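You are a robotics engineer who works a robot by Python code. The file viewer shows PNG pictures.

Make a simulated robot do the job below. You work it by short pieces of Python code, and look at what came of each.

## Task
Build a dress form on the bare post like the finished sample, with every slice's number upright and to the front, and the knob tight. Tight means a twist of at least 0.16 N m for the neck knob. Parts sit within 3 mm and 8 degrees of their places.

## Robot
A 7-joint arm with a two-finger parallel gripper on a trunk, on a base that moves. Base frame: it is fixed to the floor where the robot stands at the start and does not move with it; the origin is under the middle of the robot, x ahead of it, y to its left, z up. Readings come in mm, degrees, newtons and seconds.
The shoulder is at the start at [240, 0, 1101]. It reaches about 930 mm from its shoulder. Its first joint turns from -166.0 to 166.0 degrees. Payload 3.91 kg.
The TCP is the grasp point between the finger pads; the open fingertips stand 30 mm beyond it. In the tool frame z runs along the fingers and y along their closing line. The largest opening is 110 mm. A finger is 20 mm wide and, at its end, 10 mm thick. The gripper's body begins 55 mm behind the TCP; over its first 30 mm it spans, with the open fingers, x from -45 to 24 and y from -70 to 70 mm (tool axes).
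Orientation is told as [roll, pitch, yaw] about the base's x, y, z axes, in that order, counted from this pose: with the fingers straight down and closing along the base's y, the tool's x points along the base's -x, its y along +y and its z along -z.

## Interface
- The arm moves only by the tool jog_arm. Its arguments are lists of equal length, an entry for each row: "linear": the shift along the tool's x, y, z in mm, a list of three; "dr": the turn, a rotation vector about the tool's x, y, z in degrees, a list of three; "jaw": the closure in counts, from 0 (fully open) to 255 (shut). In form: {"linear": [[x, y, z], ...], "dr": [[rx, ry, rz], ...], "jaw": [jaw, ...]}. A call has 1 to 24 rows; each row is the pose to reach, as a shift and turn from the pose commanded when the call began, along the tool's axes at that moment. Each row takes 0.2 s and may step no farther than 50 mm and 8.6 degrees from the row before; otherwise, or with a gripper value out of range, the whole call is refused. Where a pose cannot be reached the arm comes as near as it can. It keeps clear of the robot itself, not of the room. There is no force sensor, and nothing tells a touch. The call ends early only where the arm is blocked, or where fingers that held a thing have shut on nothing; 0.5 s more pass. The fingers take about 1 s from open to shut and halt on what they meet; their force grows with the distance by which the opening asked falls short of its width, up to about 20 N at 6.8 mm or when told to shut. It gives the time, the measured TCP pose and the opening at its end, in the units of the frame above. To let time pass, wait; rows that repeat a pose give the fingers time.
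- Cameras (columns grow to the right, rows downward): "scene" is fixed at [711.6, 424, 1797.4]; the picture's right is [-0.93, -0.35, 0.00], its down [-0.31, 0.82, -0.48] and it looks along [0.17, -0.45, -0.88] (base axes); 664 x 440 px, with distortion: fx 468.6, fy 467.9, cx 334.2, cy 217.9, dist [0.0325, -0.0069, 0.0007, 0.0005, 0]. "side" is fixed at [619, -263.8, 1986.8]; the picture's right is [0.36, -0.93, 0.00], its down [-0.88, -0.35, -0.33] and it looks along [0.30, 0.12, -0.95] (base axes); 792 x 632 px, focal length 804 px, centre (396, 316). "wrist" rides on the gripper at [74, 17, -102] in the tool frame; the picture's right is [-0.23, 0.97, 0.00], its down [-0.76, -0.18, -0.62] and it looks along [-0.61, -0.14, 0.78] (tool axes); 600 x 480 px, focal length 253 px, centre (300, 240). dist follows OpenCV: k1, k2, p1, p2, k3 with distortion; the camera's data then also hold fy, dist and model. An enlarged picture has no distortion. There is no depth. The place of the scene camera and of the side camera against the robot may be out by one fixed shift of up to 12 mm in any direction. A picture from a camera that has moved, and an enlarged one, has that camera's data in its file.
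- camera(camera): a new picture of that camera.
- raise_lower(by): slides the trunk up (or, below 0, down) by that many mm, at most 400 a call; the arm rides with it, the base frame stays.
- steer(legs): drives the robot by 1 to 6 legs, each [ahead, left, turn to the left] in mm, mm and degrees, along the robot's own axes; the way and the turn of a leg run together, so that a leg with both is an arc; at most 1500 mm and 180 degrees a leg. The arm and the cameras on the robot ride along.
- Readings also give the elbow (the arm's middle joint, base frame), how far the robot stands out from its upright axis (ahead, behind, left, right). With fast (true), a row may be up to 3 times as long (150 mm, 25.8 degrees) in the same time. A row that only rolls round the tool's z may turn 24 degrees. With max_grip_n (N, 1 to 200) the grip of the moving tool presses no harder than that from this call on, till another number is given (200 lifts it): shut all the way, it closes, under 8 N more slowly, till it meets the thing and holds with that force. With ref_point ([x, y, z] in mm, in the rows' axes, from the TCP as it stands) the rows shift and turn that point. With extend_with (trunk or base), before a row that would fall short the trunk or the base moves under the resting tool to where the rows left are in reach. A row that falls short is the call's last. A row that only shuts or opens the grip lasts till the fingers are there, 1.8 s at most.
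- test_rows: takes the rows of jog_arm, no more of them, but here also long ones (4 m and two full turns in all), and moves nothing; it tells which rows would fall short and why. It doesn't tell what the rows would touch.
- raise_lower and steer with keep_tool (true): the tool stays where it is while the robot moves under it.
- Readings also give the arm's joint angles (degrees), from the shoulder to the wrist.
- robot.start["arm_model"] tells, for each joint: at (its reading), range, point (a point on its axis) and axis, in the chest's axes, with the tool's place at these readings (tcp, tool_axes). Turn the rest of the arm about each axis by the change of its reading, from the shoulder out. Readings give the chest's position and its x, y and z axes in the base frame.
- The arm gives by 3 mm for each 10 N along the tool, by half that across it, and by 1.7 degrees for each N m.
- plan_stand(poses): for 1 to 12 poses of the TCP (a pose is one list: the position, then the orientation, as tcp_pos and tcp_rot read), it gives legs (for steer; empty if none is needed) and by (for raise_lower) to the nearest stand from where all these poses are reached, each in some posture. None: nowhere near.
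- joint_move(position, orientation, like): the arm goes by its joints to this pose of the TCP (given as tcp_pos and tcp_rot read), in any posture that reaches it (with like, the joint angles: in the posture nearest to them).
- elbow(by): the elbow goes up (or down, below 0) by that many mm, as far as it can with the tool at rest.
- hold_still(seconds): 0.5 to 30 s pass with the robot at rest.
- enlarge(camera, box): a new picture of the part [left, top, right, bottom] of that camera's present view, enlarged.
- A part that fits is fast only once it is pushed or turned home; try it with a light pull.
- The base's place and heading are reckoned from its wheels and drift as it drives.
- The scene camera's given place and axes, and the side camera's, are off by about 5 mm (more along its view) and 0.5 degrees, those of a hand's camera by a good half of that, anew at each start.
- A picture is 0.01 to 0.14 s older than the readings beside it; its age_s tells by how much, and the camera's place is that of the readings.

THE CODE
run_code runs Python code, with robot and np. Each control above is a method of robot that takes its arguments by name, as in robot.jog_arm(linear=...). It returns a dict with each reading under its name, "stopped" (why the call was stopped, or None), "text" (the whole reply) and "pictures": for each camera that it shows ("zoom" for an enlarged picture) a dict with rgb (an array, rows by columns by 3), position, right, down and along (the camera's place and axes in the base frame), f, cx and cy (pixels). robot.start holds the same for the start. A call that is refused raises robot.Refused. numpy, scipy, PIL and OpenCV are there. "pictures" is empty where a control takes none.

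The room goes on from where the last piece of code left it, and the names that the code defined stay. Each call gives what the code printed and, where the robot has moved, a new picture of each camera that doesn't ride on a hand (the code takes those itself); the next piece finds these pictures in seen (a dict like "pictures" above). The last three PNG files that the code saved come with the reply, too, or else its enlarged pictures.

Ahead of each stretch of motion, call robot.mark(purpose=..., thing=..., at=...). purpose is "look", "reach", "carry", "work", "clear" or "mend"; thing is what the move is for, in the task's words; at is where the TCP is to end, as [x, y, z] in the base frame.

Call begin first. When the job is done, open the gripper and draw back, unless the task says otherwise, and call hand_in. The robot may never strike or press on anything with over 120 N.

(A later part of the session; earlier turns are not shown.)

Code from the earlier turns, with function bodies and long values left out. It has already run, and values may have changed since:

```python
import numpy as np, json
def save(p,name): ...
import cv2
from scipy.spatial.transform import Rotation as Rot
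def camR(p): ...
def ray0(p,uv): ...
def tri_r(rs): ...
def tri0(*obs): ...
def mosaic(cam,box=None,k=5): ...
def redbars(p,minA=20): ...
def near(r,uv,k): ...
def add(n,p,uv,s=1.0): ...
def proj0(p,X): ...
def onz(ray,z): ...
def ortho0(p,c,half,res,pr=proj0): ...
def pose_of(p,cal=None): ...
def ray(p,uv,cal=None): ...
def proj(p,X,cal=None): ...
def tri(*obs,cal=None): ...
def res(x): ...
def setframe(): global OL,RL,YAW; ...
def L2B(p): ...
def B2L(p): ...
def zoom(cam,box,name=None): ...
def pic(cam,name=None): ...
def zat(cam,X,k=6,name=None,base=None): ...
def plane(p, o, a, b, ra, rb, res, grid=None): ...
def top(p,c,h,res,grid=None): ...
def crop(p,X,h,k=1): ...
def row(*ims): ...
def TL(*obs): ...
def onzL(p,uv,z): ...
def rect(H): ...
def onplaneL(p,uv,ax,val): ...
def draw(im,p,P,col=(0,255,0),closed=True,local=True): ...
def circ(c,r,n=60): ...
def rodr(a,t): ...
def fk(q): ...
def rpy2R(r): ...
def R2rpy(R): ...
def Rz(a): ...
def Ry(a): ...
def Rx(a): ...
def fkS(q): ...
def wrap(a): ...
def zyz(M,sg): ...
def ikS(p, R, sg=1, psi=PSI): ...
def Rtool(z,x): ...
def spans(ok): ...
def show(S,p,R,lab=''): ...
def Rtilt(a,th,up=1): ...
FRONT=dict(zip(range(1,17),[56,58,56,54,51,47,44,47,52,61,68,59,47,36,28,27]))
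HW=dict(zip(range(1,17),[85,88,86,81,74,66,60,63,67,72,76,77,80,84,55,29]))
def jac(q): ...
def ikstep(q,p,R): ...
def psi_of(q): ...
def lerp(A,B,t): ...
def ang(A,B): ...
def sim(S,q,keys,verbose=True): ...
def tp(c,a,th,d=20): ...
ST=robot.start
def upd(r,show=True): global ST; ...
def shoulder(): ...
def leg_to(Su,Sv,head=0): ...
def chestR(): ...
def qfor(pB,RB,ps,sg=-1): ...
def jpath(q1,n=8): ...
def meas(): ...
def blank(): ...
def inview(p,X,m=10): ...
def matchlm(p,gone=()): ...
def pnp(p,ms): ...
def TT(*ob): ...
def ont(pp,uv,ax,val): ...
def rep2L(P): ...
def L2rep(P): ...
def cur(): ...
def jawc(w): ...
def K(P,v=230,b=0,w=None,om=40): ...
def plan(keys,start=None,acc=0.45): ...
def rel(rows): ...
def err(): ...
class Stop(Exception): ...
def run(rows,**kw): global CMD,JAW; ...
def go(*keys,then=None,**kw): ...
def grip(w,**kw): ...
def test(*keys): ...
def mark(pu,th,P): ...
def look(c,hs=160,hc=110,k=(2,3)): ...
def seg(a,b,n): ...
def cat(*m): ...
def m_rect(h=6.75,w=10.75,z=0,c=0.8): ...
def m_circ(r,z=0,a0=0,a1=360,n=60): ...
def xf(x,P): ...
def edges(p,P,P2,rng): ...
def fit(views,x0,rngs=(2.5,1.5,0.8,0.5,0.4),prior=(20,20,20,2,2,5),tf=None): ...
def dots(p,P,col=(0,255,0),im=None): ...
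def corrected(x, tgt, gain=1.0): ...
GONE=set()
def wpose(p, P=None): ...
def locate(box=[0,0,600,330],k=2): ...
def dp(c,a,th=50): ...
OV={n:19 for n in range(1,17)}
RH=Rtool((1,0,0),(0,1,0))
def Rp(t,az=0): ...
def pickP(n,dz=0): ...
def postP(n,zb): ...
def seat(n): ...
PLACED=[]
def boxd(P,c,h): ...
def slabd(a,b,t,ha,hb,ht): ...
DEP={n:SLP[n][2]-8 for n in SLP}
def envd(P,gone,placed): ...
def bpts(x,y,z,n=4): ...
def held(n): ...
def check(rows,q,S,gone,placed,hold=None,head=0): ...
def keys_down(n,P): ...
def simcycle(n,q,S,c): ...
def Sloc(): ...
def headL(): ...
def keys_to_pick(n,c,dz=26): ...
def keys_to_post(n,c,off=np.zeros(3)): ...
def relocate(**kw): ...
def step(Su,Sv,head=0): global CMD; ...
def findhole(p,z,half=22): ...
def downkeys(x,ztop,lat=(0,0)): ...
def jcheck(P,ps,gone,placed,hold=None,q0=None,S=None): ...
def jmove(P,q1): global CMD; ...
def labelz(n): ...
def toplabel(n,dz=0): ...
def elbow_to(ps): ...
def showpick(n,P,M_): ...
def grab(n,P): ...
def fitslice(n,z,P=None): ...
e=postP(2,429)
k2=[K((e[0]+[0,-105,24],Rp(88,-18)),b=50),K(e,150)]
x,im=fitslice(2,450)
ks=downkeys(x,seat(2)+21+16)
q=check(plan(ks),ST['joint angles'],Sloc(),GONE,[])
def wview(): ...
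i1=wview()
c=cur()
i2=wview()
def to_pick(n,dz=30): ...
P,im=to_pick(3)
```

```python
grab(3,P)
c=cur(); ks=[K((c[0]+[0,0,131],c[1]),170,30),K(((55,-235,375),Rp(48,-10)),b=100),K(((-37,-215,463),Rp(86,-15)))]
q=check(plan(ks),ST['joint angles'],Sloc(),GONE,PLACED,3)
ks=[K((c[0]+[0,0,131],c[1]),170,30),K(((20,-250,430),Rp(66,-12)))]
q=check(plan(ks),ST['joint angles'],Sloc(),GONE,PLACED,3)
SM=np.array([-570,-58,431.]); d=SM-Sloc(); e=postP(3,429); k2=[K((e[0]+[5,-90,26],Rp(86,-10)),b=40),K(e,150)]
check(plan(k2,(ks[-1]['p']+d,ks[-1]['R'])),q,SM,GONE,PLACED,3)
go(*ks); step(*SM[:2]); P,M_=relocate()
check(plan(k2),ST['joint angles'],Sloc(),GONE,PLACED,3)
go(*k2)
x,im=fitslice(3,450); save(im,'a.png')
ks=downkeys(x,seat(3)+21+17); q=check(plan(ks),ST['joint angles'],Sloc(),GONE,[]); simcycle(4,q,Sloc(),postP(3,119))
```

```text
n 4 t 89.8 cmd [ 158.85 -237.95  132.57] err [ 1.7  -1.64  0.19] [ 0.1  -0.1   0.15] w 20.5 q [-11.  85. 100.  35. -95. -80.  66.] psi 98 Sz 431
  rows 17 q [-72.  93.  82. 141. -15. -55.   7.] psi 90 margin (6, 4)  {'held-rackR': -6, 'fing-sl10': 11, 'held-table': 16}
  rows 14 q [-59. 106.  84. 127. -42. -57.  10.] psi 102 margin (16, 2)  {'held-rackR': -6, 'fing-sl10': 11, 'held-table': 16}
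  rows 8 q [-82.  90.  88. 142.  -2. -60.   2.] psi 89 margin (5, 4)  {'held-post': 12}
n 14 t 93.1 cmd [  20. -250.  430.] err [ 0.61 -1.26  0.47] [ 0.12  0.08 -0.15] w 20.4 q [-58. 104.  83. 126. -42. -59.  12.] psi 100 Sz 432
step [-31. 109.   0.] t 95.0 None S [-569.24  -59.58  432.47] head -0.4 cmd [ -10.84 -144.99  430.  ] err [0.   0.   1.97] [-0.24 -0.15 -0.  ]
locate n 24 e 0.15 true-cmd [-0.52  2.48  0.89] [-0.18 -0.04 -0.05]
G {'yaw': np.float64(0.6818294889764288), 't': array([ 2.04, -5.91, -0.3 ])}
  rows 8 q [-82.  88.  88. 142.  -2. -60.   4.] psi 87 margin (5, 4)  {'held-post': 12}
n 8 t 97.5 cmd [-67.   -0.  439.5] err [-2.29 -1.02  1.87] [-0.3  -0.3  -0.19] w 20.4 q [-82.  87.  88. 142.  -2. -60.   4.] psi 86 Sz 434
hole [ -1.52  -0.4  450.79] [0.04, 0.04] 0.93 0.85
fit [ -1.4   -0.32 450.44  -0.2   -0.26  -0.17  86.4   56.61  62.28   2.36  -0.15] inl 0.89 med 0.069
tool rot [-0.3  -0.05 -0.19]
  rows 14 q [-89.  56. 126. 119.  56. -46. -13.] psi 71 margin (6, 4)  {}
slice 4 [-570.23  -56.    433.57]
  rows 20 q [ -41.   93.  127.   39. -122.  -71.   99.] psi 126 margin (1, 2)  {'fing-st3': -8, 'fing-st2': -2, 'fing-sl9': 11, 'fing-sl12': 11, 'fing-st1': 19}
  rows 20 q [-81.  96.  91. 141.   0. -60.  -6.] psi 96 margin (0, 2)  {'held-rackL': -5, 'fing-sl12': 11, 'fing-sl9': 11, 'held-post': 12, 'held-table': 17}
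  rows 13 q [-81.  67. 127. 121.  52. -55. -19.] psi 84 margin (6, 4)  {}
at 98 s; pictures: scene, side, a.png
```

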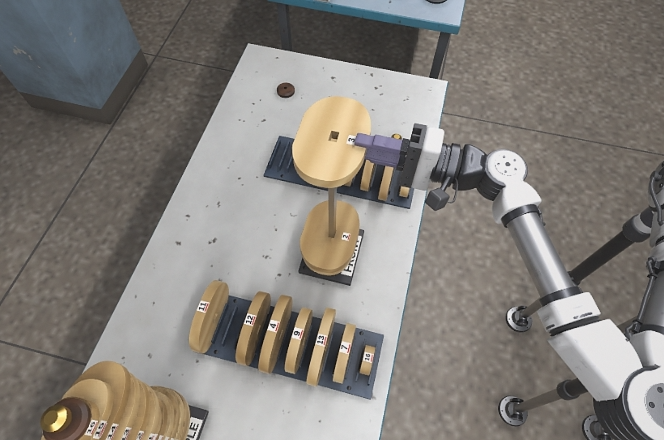

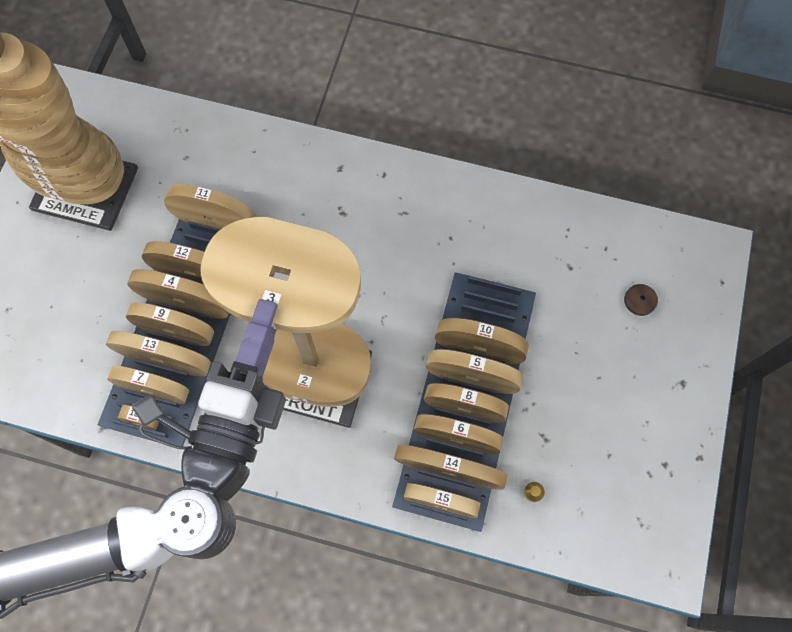

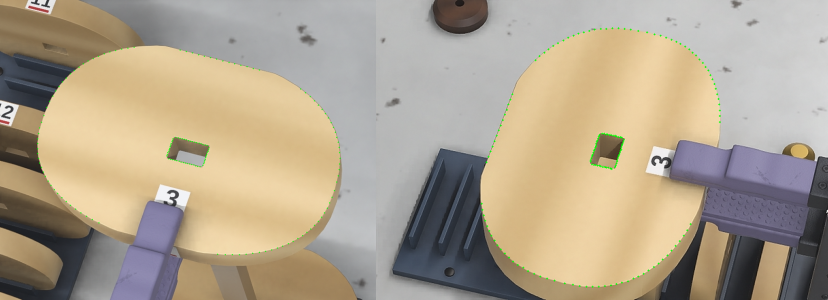

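```python
def gap(n): return 16 if FRONT[n-1]<FRONT[n]-OV[n]+19 else 20
def place(n,x):
    ks=downkeys(x,seat(n)+21+gap(n)); go(*ks); c=cur()
    mark('clear','slice %d'%n,(c[0]+[-40,0,0],c[1])); grip(25); PLACED.append(n); return wview()
def ok(*keys):
    rows=plan(list(keys)); idx=np.unique(np.linspace(0,len(rows)-1,24).round().astype(int))
    t=robot.test_rows(**rel([rows[i] for i in idx]))['text']
    if 'every row' not in t: raise Stop(t)
def to_pick(n,dz=30):
    c=cur(); ks=keys_to_pick(n,c,dz); ks[0]['p'][2]+=1.0; ks[0]['v']=50
    check(plan(ks),ST['joint angles'],Sloc(),GONE,PLACED[:-2] if len(PLACED)>2 else [],head=headL()); ok(*ks)
    mark('reach','slice %d'%n,pickP(n)); go(*ks)
    P,M_=locate(); r,im=toplabel(n-1); return P,row(showpick(n,P,M_),im)
i1=place(3,x)
P,im=to_pick(4); save(row(i1,im),'a.png')
test(K(pickP(4)),*keys_to_post(4,pickP(4)))
```

```text
n 14 t 100.7 cmd [-65.64   0.19 134.3 ] err [-0.47 -0.51 -1.04] [-0.06 -0.21  0.17] w 20.4 q [-89.  56. 126. 119.  56. -47. -12.] psi 71 Sz 433
n 1 t 101.5 cmd [-65.64   0.19 134.3 ] err [-0.   -4.07 -1.64] [-0.16 -0.01 -0.43] w 25.6 q [-89.  57. 126. 119.  55. -46. -12.] psi 72 Sz 433
  rows 19 q [ -42.   96.  126.   41. -123.  -73.   98.] psi 126 margin (1, 2)  {'fing-sl4': 13, 'fing-sl12': 15}
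n 19 t 106.6 cmd [ 59.59 239.02 157.84] err [-0.95 -2.49  2.32] [-0.2   0.   -0.09] w 35.5 q [ -45.   92.  111.   41. -108.  -78.   95.] psi 110 Sz 432
locate n 11 e 0.32 true-cmd [-0.48 -3.16  3.26] [-0.24  0.05 -0.06]
top of 3 (array([-37.8 ,  -0.55, 124.57]), [0.01, 0.01]) should be z 125
20 rows: every row is in reach
at 107 s; pictures: scene, side, a.png
```

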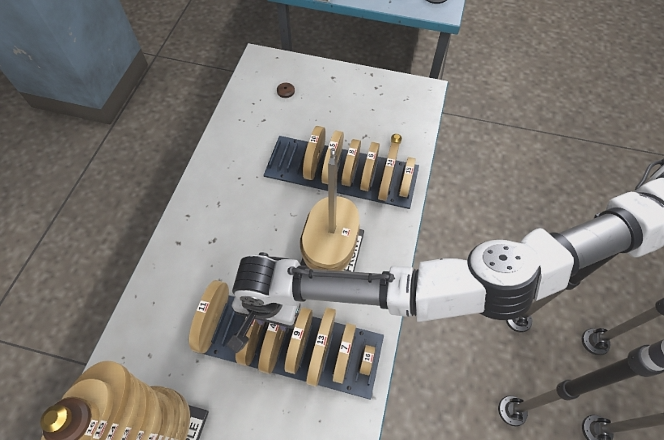

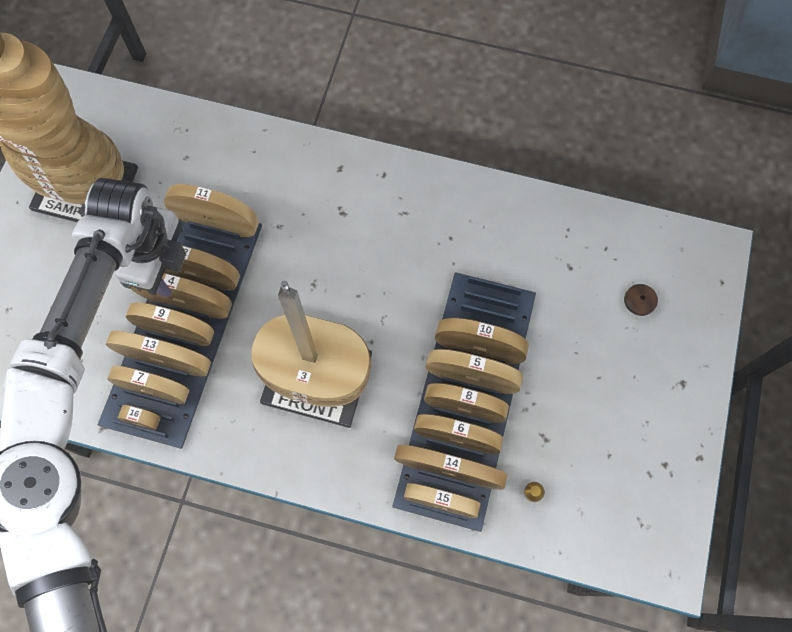

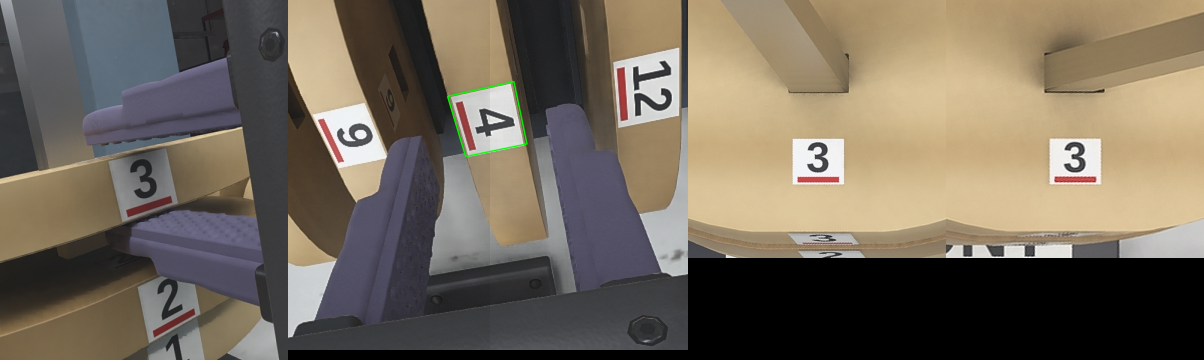

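```python
POFF=np.zeros(3)
def carry(n,P):
    global POFF
    ok(K(pickP(n)),*keys_to_post(n,pickP(n),POFF),K(postP(n,seat(n)+16)))
    grab(n,P); ks=keys_to_post(n,cur(),POFF)
    check(plan(ks),ST['joint angles'],Sloc(),GONE,PLACED,n,head=headL()); go(*ks)
    assert 17<ST['gripper_width']<23
    x,im=fitslice(n,449); POFF=POFF-0.7*(x[:3]-[0,0,449])
    if np.abs(x[:2]).max()>8 or np.abs(x[3:6]).max()>2.5: save(im,'a.png'); raise Stop('fit')
    return x,im
def cycle(n,P):
    global x
    x,i0=carry(n,P); i1=place(n,x); P,im=to_pick(n+1)
    im=row(i0,i1,im); save(cv2.resize(im,None,fx=.7,fy=.7,interpolation=cv2.INTER_AREA),'a.png'); return P
P=cycle(4,P)
```

```text
n 5 t 108.5 cmd [ 60.07 242.18 124.58] err [ 0.32 -2.1   1.48] [-0.2  -0.1  -0.09] w 20.8 q [ -43.   89.  113.   38. -108.  -75.   97.] psi 111 Sz 432
  rows 20 q [-82.  94.  90. 141.  -1. -60.  -4.] psi 94 margin (4, 2)  {'held-rackL': -8, 'fing-sl12': 11, 'held-post': 12, 'fing-sl9': 12, 'held-table': 14}
n 20 t 113.2 cmd [-65.    0.  438.5] err [-1.   -1.34  0.37] [-0.   -0.1  -0.19] w 20.4 q [-81.  85.  87. 142.  -3. -60.   6.] psi 85 Sz 432
hole [ -1.31  -2.2  449.04] [0.09, 0.09] 0.93 0.73
fit [ -1.18  -1.97 448.75  -0.09   0.16   0.35  81.4   54.66  57.47   2.37   0.03] inl 0.74 med 0.102
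tool rot [-0.    0.15 -0.19]
n 13 t 116.1 cmd [-63.79   2.3  155.61] err [-0.94 -2.95  0.95] [-0.17  0.03 -0.11] w 20.4 q [-91.  55. 123. 122.  52. -43.  -8.] psi 68 Sz 433
n 1 t 116.9 cmd [-63.79   2.3  155.61] err [-0.17 -3.22 -2.15] [-0.17  0.73 -0.31] w 27.1 q [-91.  56. 123. 122.  51. -44.  -7.] psi 69 Sz 433
  rows 19 q [-13.  73.  73.  60. -66. -95.  47.] psi 67 margin (11, 4)  {'fing-sl10': 12, 'fing-sl5': 13}
n 19 t 121.4 cmd [  59.7  -239.14  148.7 ] err [-1.29 -4.11  1.56] [ 0.1  -0.   -0.19] w 35.7 q [-12.  73.  73.  60. -66. -95.  46.] psi 67 Sz 433
locate n 12 e 0.18 true-cmd [-0.91 -2.78  2.38] [-0.03 -0.04  0.03]
top of 4 (array([-36.51,  -0.16, 145.27]), [0.03, 0.03]) should be z 146
at 121 s; pictures: scene, side, a.png
```

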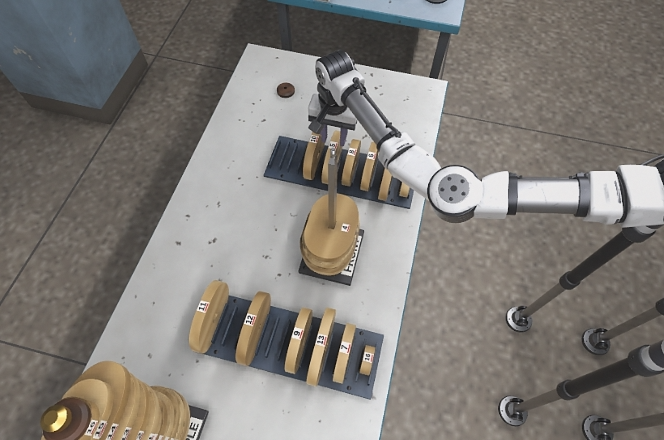

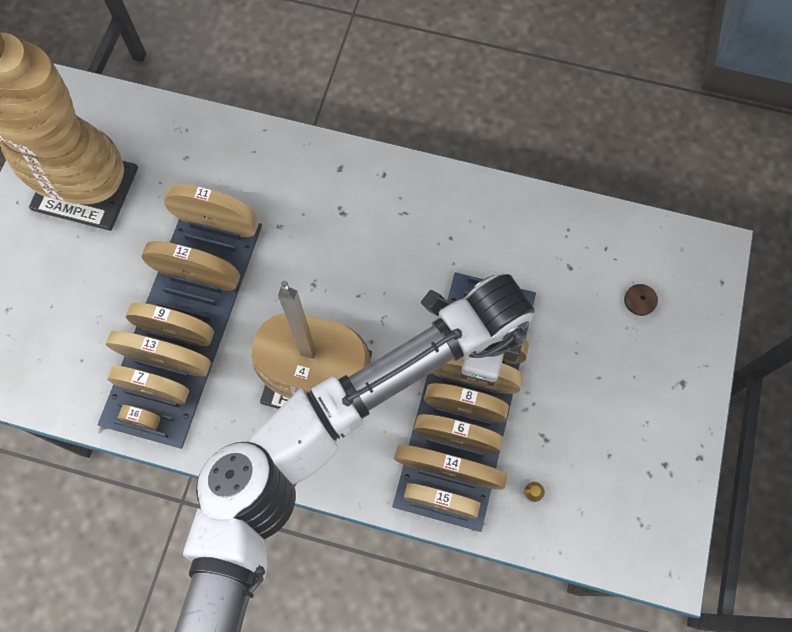

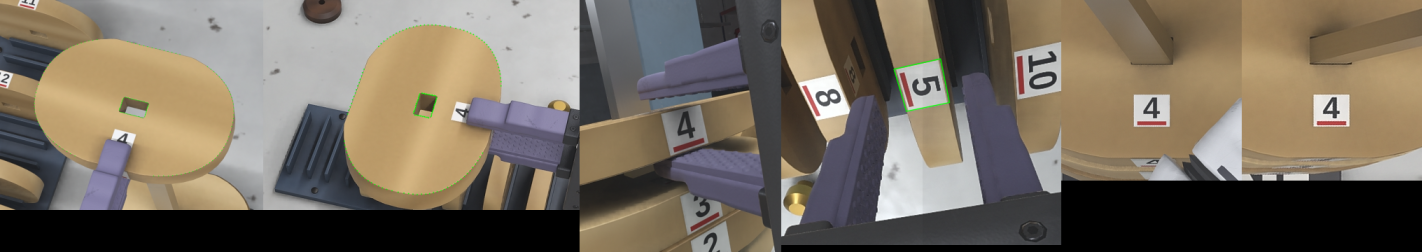

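```python
def seat(n): return 62+20.86*(n-1)
elbow_to(100)
P,M_=locate()
P=cycle(5,P)
```

```text
elbow by 83 t 122.8 None q [-13.  89. 101.  60. -94. -80.  44.] psi 99 err [-1.11 -3.33  2.76] [ 0.1  -0.   -0.19]
locate n 12 e 0.15 true-cmd [-0.91 -2.53  3.04] [ 0.01 -0.09  0.03]
n 5 t 124.9 cmd [  60.61 -236.61  115.66] err [-1.14 -1.92  2.7 ] [-0.   -0.1  -0.19] w 20.9 q [-13.  86. 103.  58. -93. -77.  44.] psi 99 Sz 432
  rows 20 q [-82.  96.  91. 141.  -0. -60.  -6.] psi 96 margin (6, 4)  {'held-rackR': -8, 'fing-sl10': 10, 'held-post': 11, 'fing-sl8': 12, 'held-table': 14}
n 20 t 129.3 cmd [-61.17   1.38 438.68] err [-0.41 -0.63  0.79] [-0.1  -0.2   0.01] w 20.9 q [-81.  92.  89. 141.  -1. -60.  -2.] psi 92 Sz 431
hole [  1.09  -1.   449.04] [0.09, 0.09] 0.93 0.92
fit [  1.28  -1.09 448.9   -0.12   0.15   0.25  74.44  51.65  51.74   2.36   0.25] inl 0.82 med 0.079
tool rot [-0.1   0.05  0.01]
n 12 t 132.2 cmd [-62.42   2.71 176.09] err [-1.46 -1.84  0.28] [-0.2   0.02 -0.09] w 20.9 q [-85.  65. 123. 124.  48. -51. -13.] psi 79 Sz 432
n 1 t 133.0 cmd [-62.42   2.71 176.09] err [-1.59 -1.13  0.98] [-0.1   0.22 -0.29] w 25.1 q [-85.  65. 123. 124.  48. -51. -13.] psi 79 Sz 432
  rows 19 q [-26.  71.  83.  88. -71. -96.  29.] psi 72 margin (9, 4)  {'fing-sl6': 13, 'fing-sl8': 17}
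n 19 t 137.3 cmd [ -39.91 -239.11  139.81] err [-0.56 -2.37  1.66] [-0.   -0.1  -0.19] w 35.7 q [-25.  72.  84.  88. -72. -95.  29.] psi 73 Sz 432
locate n 6 e 0.11 true-cmd [ 0.83 -1.36  3.  ] [-0.15 -0.08  0.05]
top of 5 (array([-35.36,  -0.57, 166.34]), [0.04, 0.04]) should be z 166.44
at 137 s; pictures: scene, side, a.png
```

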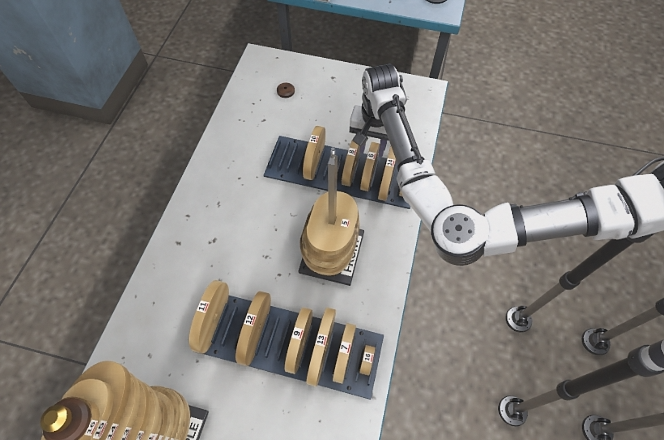

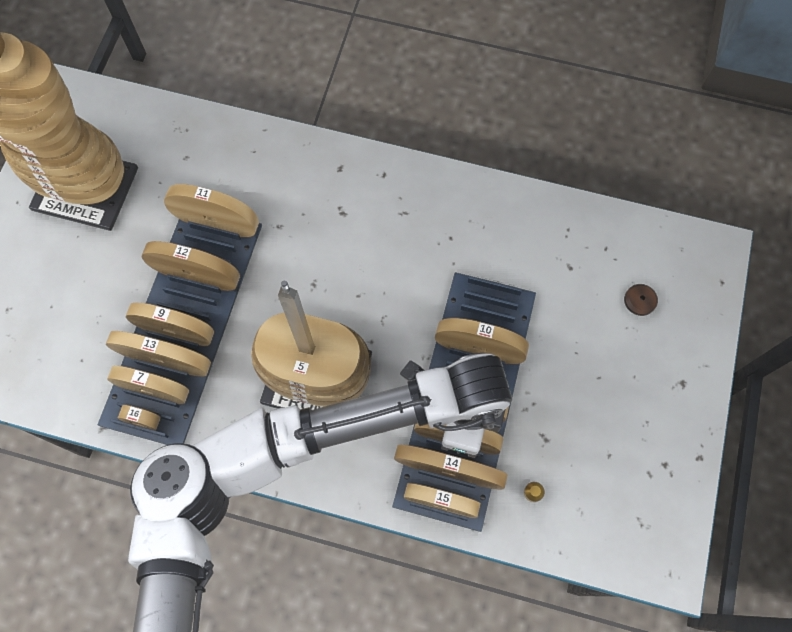

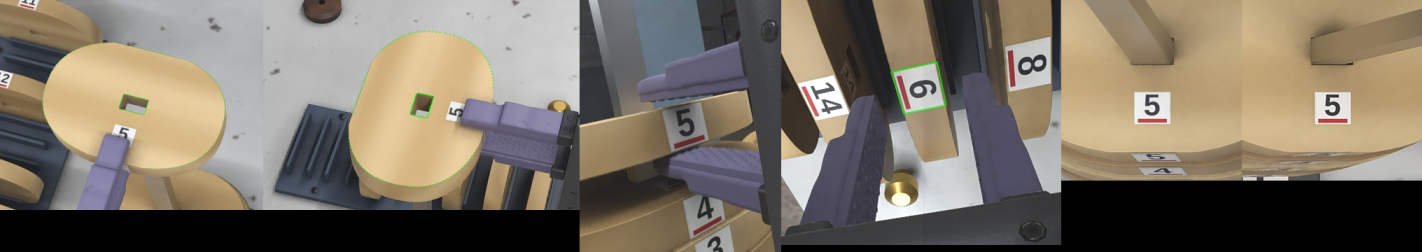

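```python
P=cycle(6,P)
```

```text
n 5 t 139.2 cmd [ -40.74 -237.75  106.81] err [-1.75 -1.73  1.56] [-0.   -0.1  -0.09] w 20.5 q [-26.  70.  86.  87. -69. -93.  30.] psi 73 Sz 432
  rows 19 q [-80.  70.  81. 140.  -6. -60.  25.] psi 68 margin (6, 4)  {'held-rackR': -7, 'held-post': 10, 'fing-sl14': 10, 'fing-sl8': 12, 'held-table': 15, 'fing-post': 22}
n 19 t 143.5 cmd [-58.07   2.15 438.75] err [ 0.19 -0.55  2.32] [ 0.2  -0.1  -0.29] w 20.6 q [-79.  70.  81. 140.  -6. -61.  24.] psi 68 Sz 432
hole [ -0.24   0.6  450.59] [0.07, 0.07] 0.95 0.93
fit [ -0.1    0.61 450.63   0.13  -0.44   0.07  66.51  47.68  46.57   2.36   0.18] inl 0.86 med 0.049
tool rot [ 0.2   0.15 -0.29]
n 12 t 146.3 cmd [-58.04   1.57 195.78] err [-0.99 -2.47  1.69] [-0.1  -0.26  0.06] w 20.6 q [-98.  44. 116. 126.  37. -36.  17.] psi 52 Sz 433
n 1 t 147.1 cmd [-58.04   1.57 195.78] err [-0.66 -2.2   1.79] [ 0.    0.04 -0.14] w 24.9 q [-97.  45. 116. 126.  36. -36.  17.] psi 52 Sz 433
  rows 19 q [ -71.   99.  115.   87. -102.  -66.   79.] psi 115 margin (11, 4)  {'fing-sl13': 11, 'fing-sl7': 13}
n 19 t 151.4 cmd [-89.84 238.99 133.88] err [ 1.3  -1.47 -0.12] [-0.3  -0.4   0.11] w 35.2 q [ -72.   99.  114.   87. -101.  -67.   78.] psi 113 Sz 433
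locate n 5 e 0.28 true-cmd [ 0.28 -3.5   1.58] [-0.3  -0.37  0.23]
top of 6 (array([-33.4 ,   0.21, 187.38]), [0.03, 0.03]) should be z 187.3
at 151 s; pictures: scene, side, a.png
```

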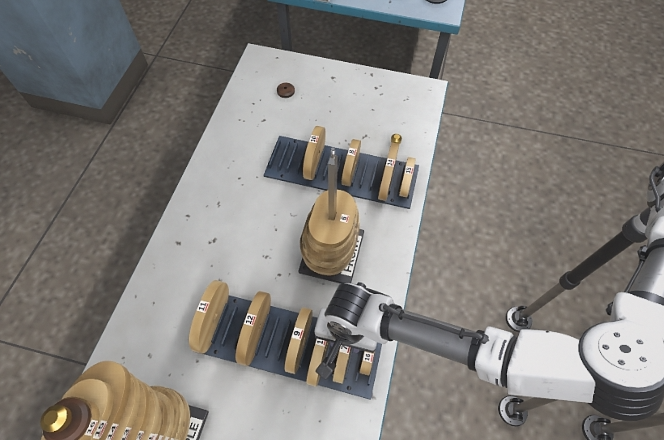

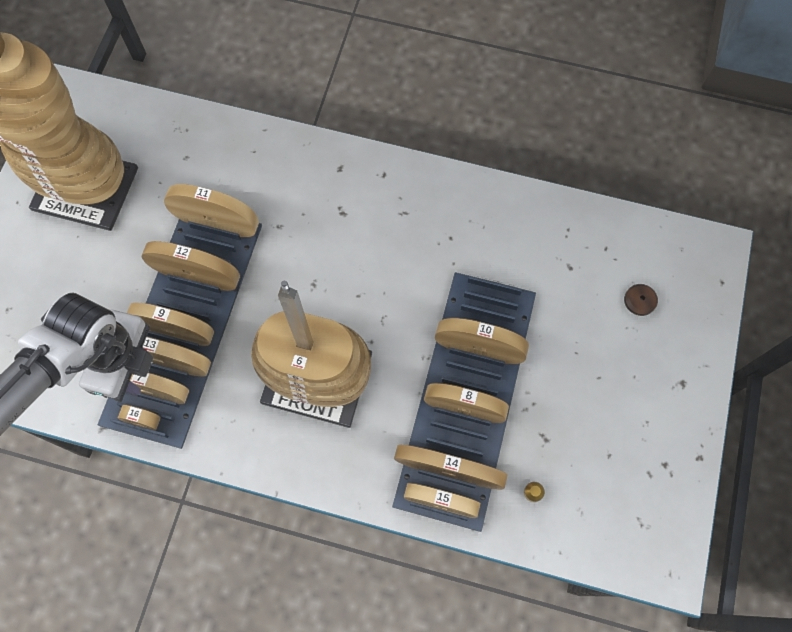

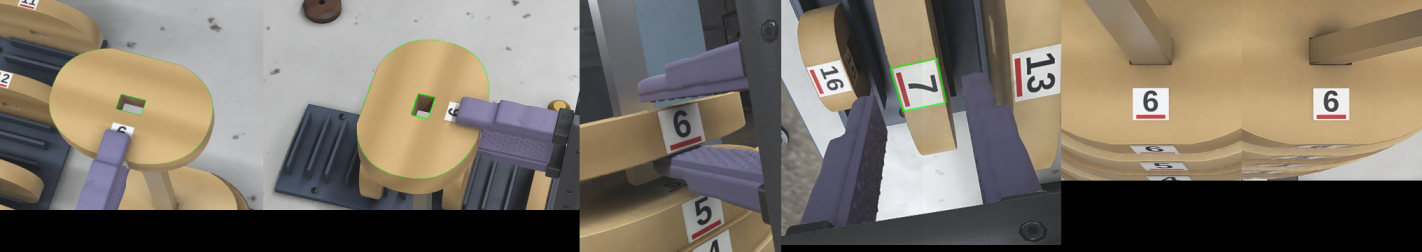

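```python
P=cycle(7,P)
```

```text
n 4 t 153.3 cmd [-90.12 242.48 102.3 ] err [-0.26 -3.18 -0.24] [-0.3  -0.4   0.11] w 20.4 q [ -71.   96.  116.   85. -100.  -64.   78.] psi 114 Sz 433
  rows 19 q [-81.  87.  88. 139.  -2. -59.   4.] psi 86 margin (8, 4)  {'held-rackL': -6, 'held-post': 9, 'fing-sl13': 12, 'held-table': 16, 'fing-post': 19}
n 19 t 157.6 cmd [-55.     1.72 437.61] err [-1.02 -2.71  0.46] [-0.3   0.   -0.09] w 20.4 q [-80.  81.  85. 140.  -4. -60.  11.] psi 80 Sz 432
hole [ -1.34   0.04 448.06] [0.07, 0.07] 0.95 0.94
fit [ -1.38   0.18 447.92   0.05  -0.07   0.2   60.54  44.68  43.38   2.36  -0.48] inl 0.92 med 0.057
tool rot [-0.3   0.25 -0.09]
n 11 t 160.3 cmd [-53.63   1.69 217.9 ] err [-1.   -0.7  -0.34] [-0.26 -0.06 -0.13] w 20.4 q [-90.  57. 116. 127.  38. -44.   3.] psi 67 Sz 434
n 1 t 161.1 cmd [-53.63   1.69 217.9 ] err [-2.    1.41 -1.04] [-0.16  0.04 -0.23] w 26.0 q [-90.  57. 116. 127.  38. -44.   3.] psi 67 Sz 434
  rows 19 q [-19.  68.  74.  75. -64. -98.  39.] psi 64 margin (7, 4)  {'fing-sl8': 13}
n 19 t 165.4 cmd [   9.88 -239.07  138.75] err [ 0.5  -0.17  2.61] [ 0.   -0.1   0.11] w 35.5 q [-19.  69.  75.  75. -65. -98.  38.] psi 65 Sz 432
locate n 6 e 0.13 true-cmd [ 1.03 -0.63  3.55] [-0.04  0.08  0.24]
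top of 7 (array([-31.65,   0.42, 208.21]), [0.04, 0.04]) should be z 208.16
at 165 s; pictures: scene, side, a.png
```

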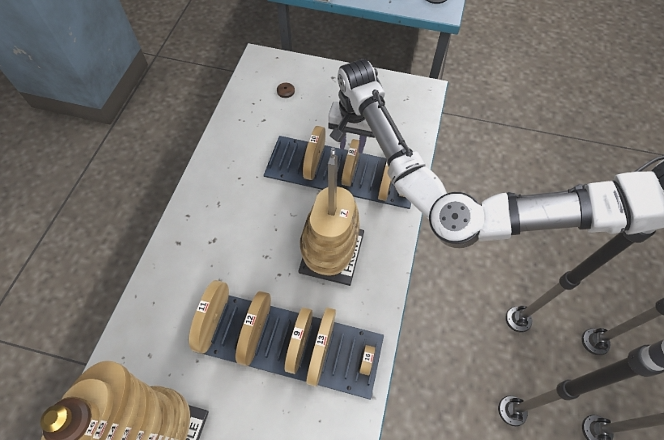

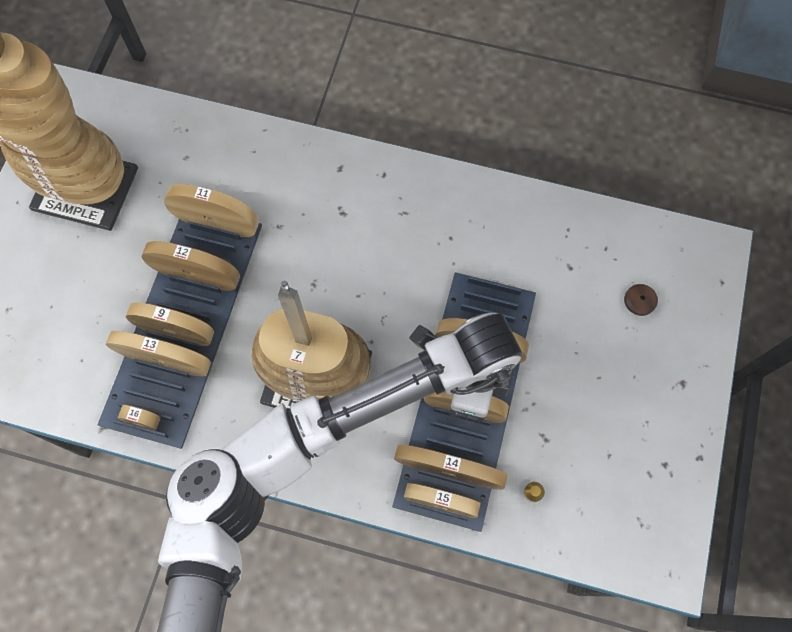

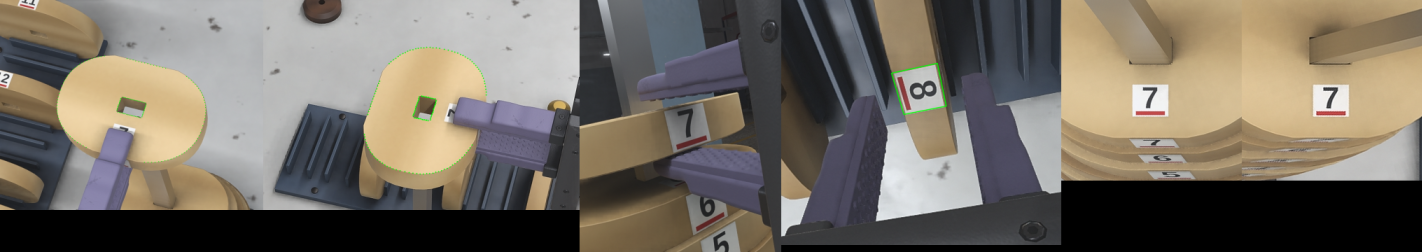

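```python
S=Sloc(); q=check(plan([K(pickP(8))]+keys_to_post(8,pickP(8))),ST['joint angles'],S,GONE|{8},PLACED,8)
q=check(plan([K(postP(8,seat(8)+16))],postP(8,428)),q,S,GONE|{8},[]); c=postP(8,seat(8)+16)
for n in(9,10): q,c=simcycle(n,q,S,c)
blank()
```

```text
rows 20 q [-77.  62.  77. 140.  -7. -62.  34.] psi 59 margin (7, 4)  {'held-rackR': -7, 'held-post': 10, 'held-table': 15, 'fing-post': 22}
  rows 7 q [-98.  40. 111. 130.  24. -37.  32.] psi 45 margin (7, 4)  {}
slice 9 [-571.94  -56.04  431.67]
  rows 20 q [-56.  87. 105.  59. -95. -76.  87.] psi 102 margin (10, 4)  {'fing-st8': -9, 'fing-st7': -2, 'fing-sl13': 11, 'fing-st6': 19}
  rows 19 q [-80.  82.  86. 141.  -3. -60.  11.] psi 81 margin (6, 4)  {'held-rackL': -4, 'held-post': 10, 'fing-sl13': 11, 'held-table': 18}
  rows 10 q [-88.  62. 112. 132.  32. -49.   6.] psi 70 margin (6, 4)  {}
slice 10 [-571.94  -56.04  431.67]
  rows 20 q [ -0.  77.  74.  31. -70. -87.  60.] psi 71 margin (4, 4)  {'fing-st9': -8, 'fing-st8': -3, 'fing-st7': 18}
  rows 19 q [-79.  65.  79. 142.  -7. -62.  29.] psi 63 margin (4, 4)  {'held-rackR': -5, 'held-post': 10, 'held-table': 17}
  rows 9 q [-95.  48. 108. 135.  21. -44.  27.] psi 53 margin (5, 4)  {}
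at 165 s; pictures: a.png
```

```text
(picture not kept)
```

```python
P=cycle(8,P)
```

```text
n 5 t 167.3 cmd [   8.85 -238.44  105.21] err [-1.45 -2.52  1.26] [ 0.   -0.1   0.11] w 20.4 q [-19.  66.  76.  74. -63. -96.  39.] psi 65 Sz 432
  rows 19 q [-77.  61.  77. 140.  -7. -62.  35.] psi 58 margin (7, 4)  {'held-rackR': -8, 'held-post': 10, 'held-table': 14, 'fing-post': 21}
n 19 t 171.5 cmd [-57.04   1.59 438.36] err [ 0.62 -1.44  0.5 ] [-0.1  -0.2  -0.09] w 20.4 q [-77.  61.  77. 140.  -7. -61.  34.] psi 59 Sz 432
hole [  2.06   0.84 448.06] [0.07, 0.07] 0.93 0.94
fit [  2.22   0.96 447.99   0.11  -0.57   0.2   63.51  47.69  45.42   2.37   0.16] inl 0.82 med 0.063
tool rot [-0.1   0.05 -0.09]
n 11 t 174.1 cmd [-59.33   0.79 235.87] err [-0.02 -2.87  1.6 ] [-0.11 -0.26  0.17] w 20.4 q [-99.  40. 111. 130.  24. -37.  32.] psi 45 Sz 432
n 1 t 174.8 cmd [-59.33   0.79 235.87] err [-0.1  -2.66  0.3 ] [-0.11 -0.06  0.17] w 25.9 q [-99.  40. 111. 130.  24. -37.  32.] psi 45 Sz 432
  rows 18 q [-57.  90. 103.  61. -96. -78.  86.] psi 102 margin (10, 4)  {'fing-sl9': 13, 'fing-sl13': 17, 'fing-st6': 21}
n 18 t 178.9 cmd [  9.79 239.02 146.82] err [ 0.41 -2.65  0.65] [-0.1   0.1   0.01] w 35.4 q [-57.  90. 103.  62. -96. -78.  86.] psi 101 Sz 433
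locate n 8 e 0.21 true-cmd [-0.21 -3.77  2.61] [-0.16 -0.02  0.22]
top of 8 (array([-33.44,  -0.07, 229.  ]), [0.05, 0.05]) should be z 229.01999999999998
at 179 s; pictures: scene, side, a.png
```

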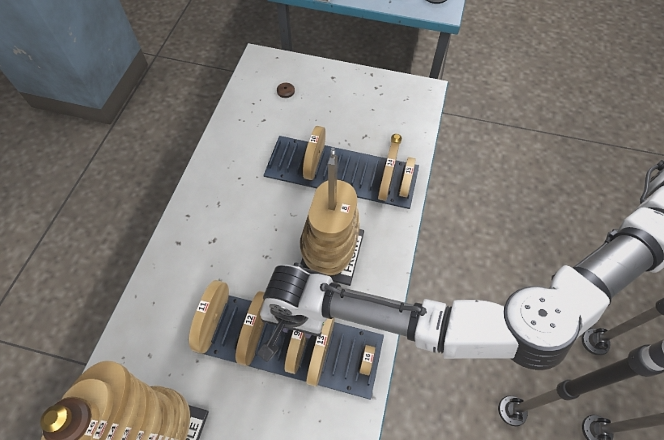

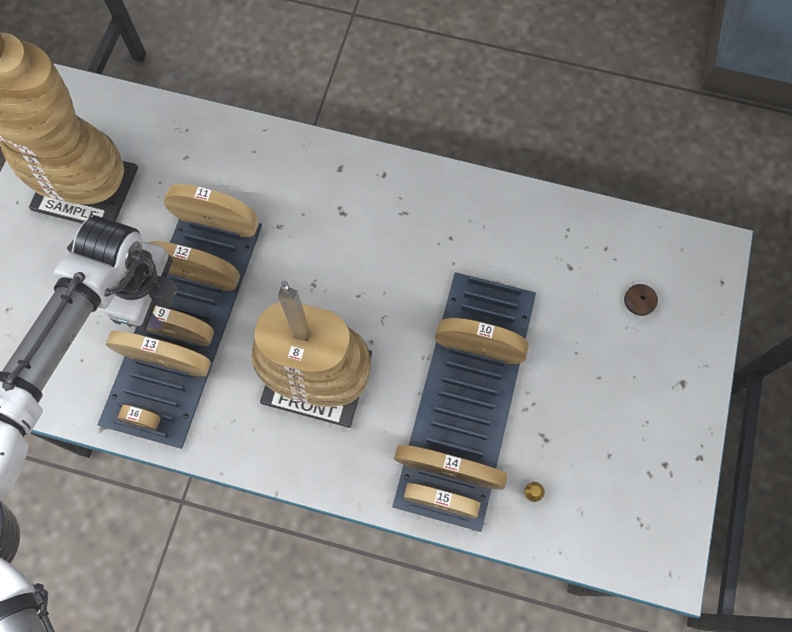

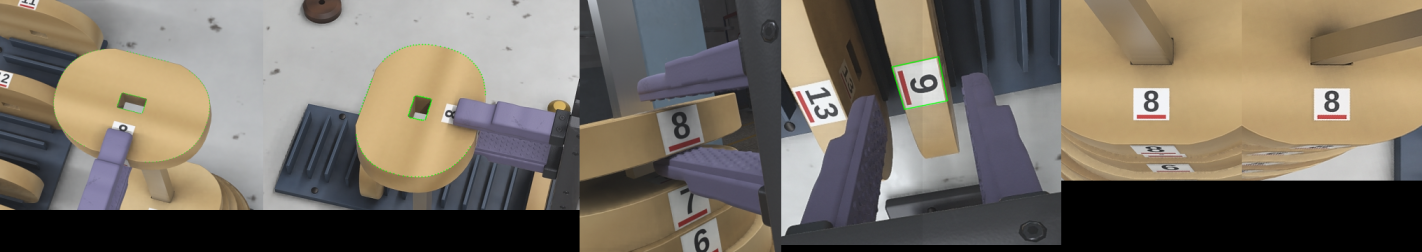

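```python
P=cycle(9,P)
```

```text
n 5 t 180.9 cmd [ 10.01 242.78 114.21] err [-0.   -4.29 -0.14] [-0.1  -0.    0.11] w 20.7 q [-56.  87. 105.  59. -96. -76.  87.] psi 102 Sz 432
  rows 19 q [-82.  81.  85. 141.  -4. -60.  11.] psi 80 margin (6, 4)  {'held-rackL': -7, 'held-post': 11, 'fing-sl13': 12, 'held-table': 15}
n 19 t 185.4 cmd [-63.59   0.93 439.07] err [-0.34 -1.56  3.  ] [0.1  0.2  0.11] w 20.3 q [-81.  81.  85. 141.  -4. -61.  12.] psi 79 Sz 432
hole [ -1.38   0.25 450.4 ] [0.09, 0.09] 0.93 0.91
fit [ -1.33   0.31 450.3    0.2    0.05   0.21  67.47  52.71  48.18   2.36   0.06] inl 0.88 med 0.056
tool rot [0.1  0.45 0.11]
n 10 t 187.7 cmd [-62.25   0.76 254.6 ] err [-0.41 -1.81  0.66] [-0.24 -0.06 -0.03] w 20.3 q [-89.  60. 112. 132.  32. -48.   6.] psi 68 Sz 434
n 1 t 188.5 cmd [-62.25   0.76 254.6 ] err [-1.3  -3.74 -1.44] [-0.23  0.54  0.07] w 26.6 q [-88.  61. 112. 132.  31. -48.   7.] psi 69 Sz 434
  rows 18 q [ -3.  79.  73.  36. -70. -90.  58.] psi 71 margin (4, 4)  {'fing-sl10': 13, 'fing-st7': 19}
n 18 t 192.6 cmd [ 109.51 -239.03  157.55] err [-1.6  -2.45  3.61] [-0.1  -0.1  -0.19] w 36.2 q [ -2.  78.  72.  36. -68. -91.  58.] psi 69 Sz 434
locate n 13 e 0.22 true-cmd [-0.94 -1.19  4.  ] [-0.16  0.01 -0.06]
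top of 9 (array([-35.72,  -0.57, 249.9 ]), [0.04, 0.04]) should be z 249.88
at 193 s; pictures: scene, side, a.png
```

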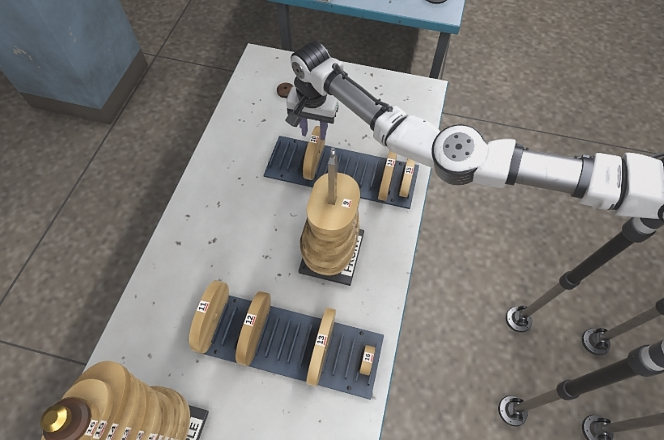

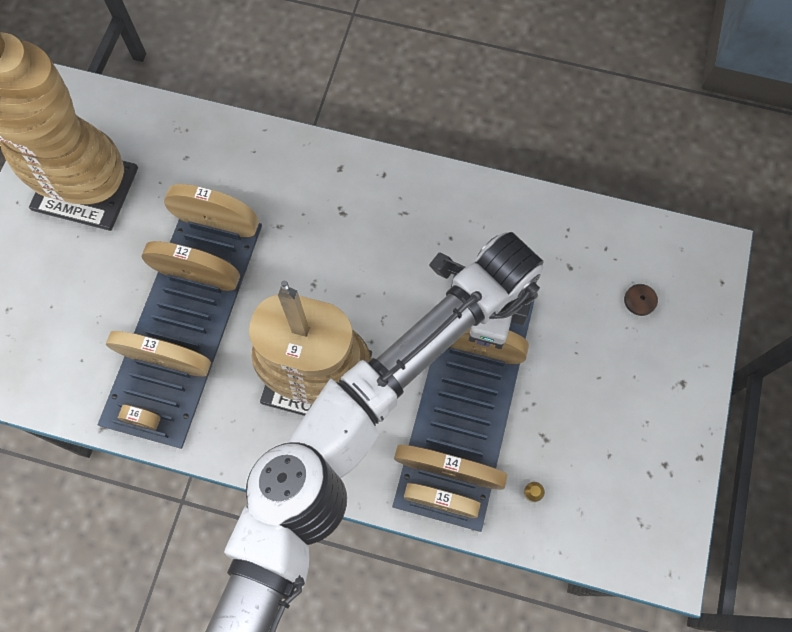

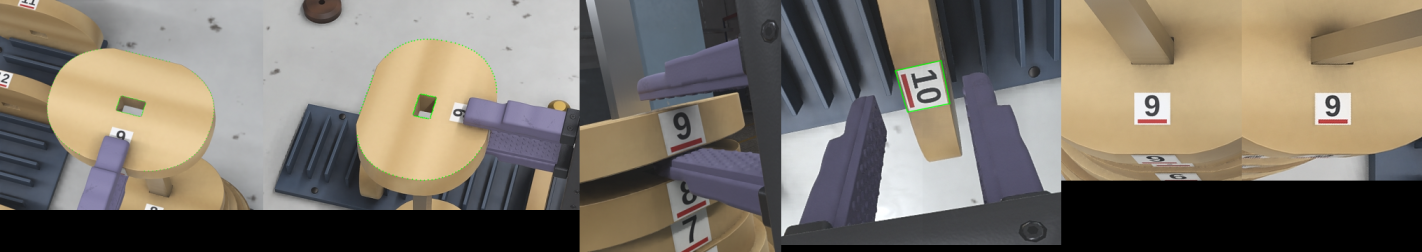

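```python
x,i0=carry(10,P); i1=place(10,x); save(cv2.resize(row(i0,i1),None,fx=.7,fy=.7,interpolation=cv2.INTER_AREA),'a.png')
c=cur(); S1=np.array([-465,70,432.]); S2=np.array([-577,120,432.])
kA=[K((np.array([-109,c[0][1],c[0][2]+1.5]),c[1]),50,10),K(((-118,125,255),Rp(55,15)),w=36)]
q=check(plan(kA),ST['joint angles'],Sloc(),GONE,PLACED[:-2])
kB=[K(((200,239,205),Rp(2)),b=40),K(pickP(11,30),120)]
q=check(plan(kB+[K(pickP(11))],(kA[-1]['p']+S1-Sloc(),kA[-1]['R'])),q,S1,GONE|{11},PLACED)
kC=[K(pickP(11,130),170,30),K(((95,185,400),Rp(58,12)))]
q=check(plan(kC,pickP(11)),q,S1,GONE|{11},PLACED,11)
e=postP(11,428); kD=[K((e[0]+[5,95,24],Rp(87,15)),b=45),K(e,150)]
q=check(plan(kD,(kC[-1]['p']+S2-S1,kC[-1]['R'])),q,S2,GONE|{11},PLACED,11)
c=postP(11,seat(11)+16); q=check(plan([K(c)],e),q,S2,GONE|{11},[])
for n in range(12,17): q,c=simcycle(n,q,S2,c)
```

```text
n 5 t 194.5 cmd [ 110.45 -237.84  123.55] err [-1.22 -2.46  0.61] [-0.   -0.1  -0.19] w 20.6 q [ -0.  76.  72.  32. -67. -88.  60.] psi 69 Sz 434
  rows 19 q [-80.  62.  78. 142.  -7. -62.  33.] psi 60 margin (4, 4)  {'held-rackR': -9, 'held-post': 10, 'held-table': 13}
n 19 t 199.0 cmd [-71.65   0.71 438.16] err [-1.58 -2.05  2.21] [ 0.1   0.1  -0.09] w 20.6 q [-79.  64.  78. 143.  -8. -63.  31.] psi 61 Sz 434
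hole [ -2.92  -1.   449.79] [0.04, 0.04] 0.95 0.95
fit [ -2.85  -1.04 449.86  -0.03   0.15   0.24  72.46  61.51  50.54   2.36   0.4 ] inl 0.89 med 0.063
tool rot [ 0.1   0.35 -0.09]
n 10 t 201.4 cmd [-68.78   1.98 274.89] err [-0.74 -1.17  1.08] [-0.02  0.12  0.1 ] w 20.6 q [-96.  46. 107. 135.  20. -43.  30.] psi 51 Sz 434
n 1 t 202.4 cmd [-68.78   1.98 274.89] err [-0.52 -0.99 -0.22] [-0.02  0.22  0.1 ] w 25.3 q [-96.  46. 107. 135.  20. -43.  30.] psi 51 Sz 434
  rows 11 q [-97.  69.  94. 137. -28. -70.  33.] psi 71 margin (4, 4)  {'fing-st8': 18}
  rows 12 q [-34.  81.  86.  40. -81. -86.  84.] psi 83 margin (11, 4)  {}
  rows 13 q [-72.  88.  76. 123. -44. -76.  26.] psi 81 margin (21, 6)  {'held-rackL': -4, 'held-table': 18}
  rows 9 q [-47.  90.  89. 139.  -1. -92.   1.] psi 90 margin (7, 4)  {'held-post': 10}
  rows 6 q [-47.  81. 112. 134.  21. -91.  -9.] psi 90 margin (8, 4)  {}
slice 12 [-577.  120.  432.]
  rows 20 q [-29.  85. 100.  38. -95. -80.  81.] psi 98 margin (2, 4)  {'fing-st11': -9, 'fing-st10': -2, 'fing-st9': 20}
  rows 19 q [-47. 107.  95. 138.  -7. -89. -16.] psi 108 margin (8, 4)  {'held-rackL': -4, 'held-post': 10, 'held-table': 18}
  rows 8 q [-41.  97. 115. 134.  11. -94. -23.] psi 107 margin (9, 4)  {}
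slice 13 [-577.  120.  432.]
  rows 21 q [ -52.  101.  118.   89. -102.  -62.   58.] psi 118 margin (1, 4)  {'fing-st12': -8, 'fing-st11': -3, 'fing-st10': 18}
  rows 18 q [-44. 119. 102. 136. -12. -86. -28.] psi 121 margin (0, 2)  {'held-rackL': -4, 'held-post': 11, 'held-table': 18, 'fing-post': 22}
  rows 8 q [-37. 109. 117. 133.   3. -93. -33.] psi 119 margin (6, 2)  {}
slice 14 [-577.  120.  432.]
  rows 21 q [ -1.  82.  99.  74. -85. -79.  16.] psi 93 margin (6, 4)  {'fing-st13': -8, 'fing-st12': -3, 'fing-sl15': 11, 'fing-st11': 16}
  rows 18 q [-45. 115. 100. 134. -10. -85. -24.] psi 117 margin (8, 2)  {'held-rackR': -4, 'held-post': 10, 'fing-post': 11, 'fing-sl15': 13, 'held-table': 18, 'held-st13': 20}
  rows 7 q [-40. 107. 112. 133.   2. -90. -28.] psi 115 margin (10, 2)  {'fing-post': 11}
slice 15 [-577.  120.  432.]
  rows 21 q [ -3.  79.  99.  84. -80. -80.   8.] psi 89 margin (7, 4)  {'fing-st14': -8, 'fing-st13': -3, 'fing-st12': 14, 'fing-st11': 16, 'fing-post': 19}
  rows 17 q [-45. 112.  99. 133.  -9. -85. -21.] psi 114 margin (11, 2)  {'held-rackR': -4, 'fing-post': 5, 'held-post': 10, 'held-table': 18}
  rows 6 q [-42. 107. 108. 132.  -0. -88. -24.] psi 113 margin (13, 2)  {'fing-post': 5}
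slice 16 [-577.  120.  432.]
  rows 20 q [-62. 101. 122. 108. -91. -56.  46.] psi 119 margin (3, 4)  {'fing-st15': -8, 'fing-st14': -3, 'fing-post': 13, 'fing-st13': 15, 'fing-st12': 15}
  rows 17 q [-45. 113. 100. 133.  -9. -84. -22.] psi 115 margin (1, 4)  {'held-rackL': -4, 'fing-post': 4, 'held-post': 10, 'held-table': 18}
  rows 4 q [-43. 110. 105. 133.  -4. -86. -24.] psi 114 margin (12, 2)  {'fing-post': 4}
at 202 s; pictures: scene, side, a.png
```

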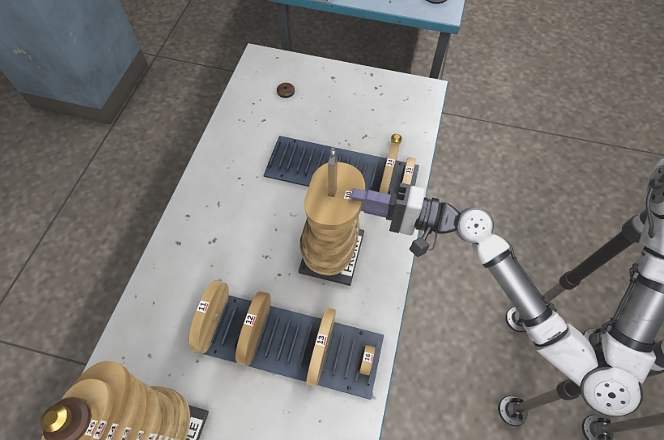

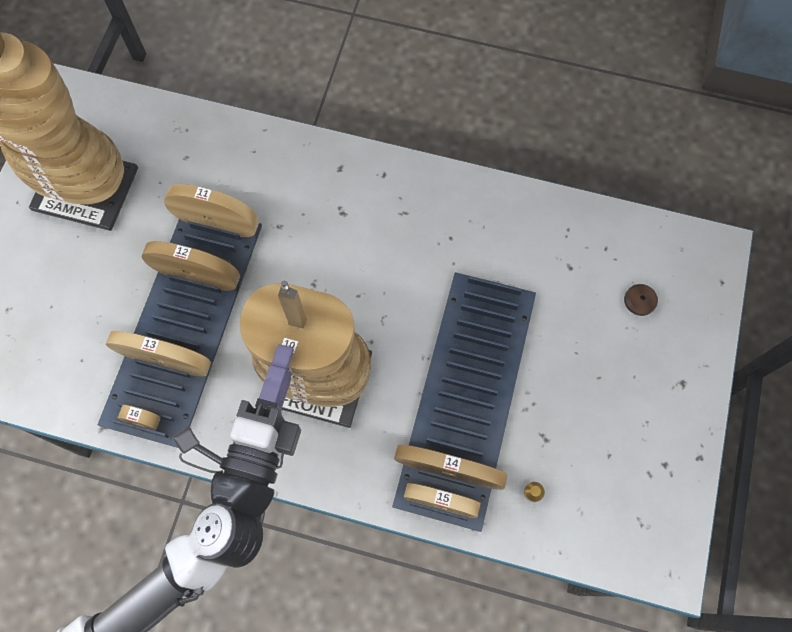

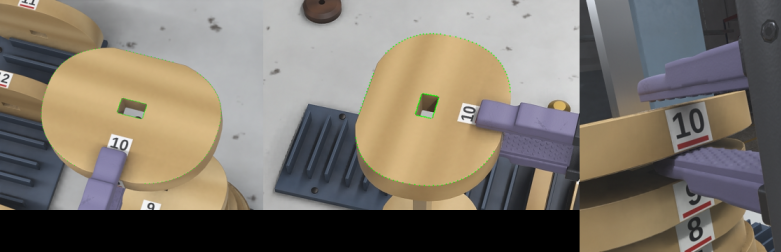

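```python
ok(*kA); mark('reach','slice 11',pickP(11)); go(*kA)
step(*S1[:2]); P,M_=relocate()
check(plan(kB),ST['joint angles'],Sloc(),GONE,PLACED); ok(*kB,K(pickP(11)),*kC)
go(*kB); P,M_=locate(); r,im=toplabel(10); save(row(showpick(11,P,M_),im),'a.png')
```

```text
n 11 t 205.3 cmd [-118.  125.  255.] err [-0.64 -0.92  1.57] [-0.22  0.05 -0.09] w 35.5 q [-97.  69.  93. 138. -28. -71.  33.] psi 71 Sz 434
step [104. 128.   0.] t 207.2 None S [-468.44   68.28  432.17] head -0.7 cmd [-14.43 246.57 255.  ] err [0.   0.   1.67] [-0.17 -0.15 -0.  ]
locate n 14 e 0.13 true-cmd [0.05 2.45 2.22] [-0.27 -0.08  0.37]
G {'yaw': np.float64(1.0489360371088785), 't': array([ 3.24, -8.84, -0.3 ])}
  rows 11 q [-34.  83.  85.  40. -81. -88.  84.] psi 83 margin (11, 4)  {'fing-sl11': 13}
n 11 t 209.8 cmd [208.95 239.03 166.87] err [-1.8   1.66  1.69] [-0.1   0.1   0.17] w 35.5 q [-35.  82.  82.  42. -79. -89.  84.] psi 80 Sz 432
locate n 9 e 0.29 true-cmd [-1.12  0.54  2.07] [-0.14  0.04  0.12]
top of 10 (array([-40.28,   0.47, 270.71]), [0.01, 0.01]) should be z 270.74
at 210 s; pictures: scene, side, a.png
```

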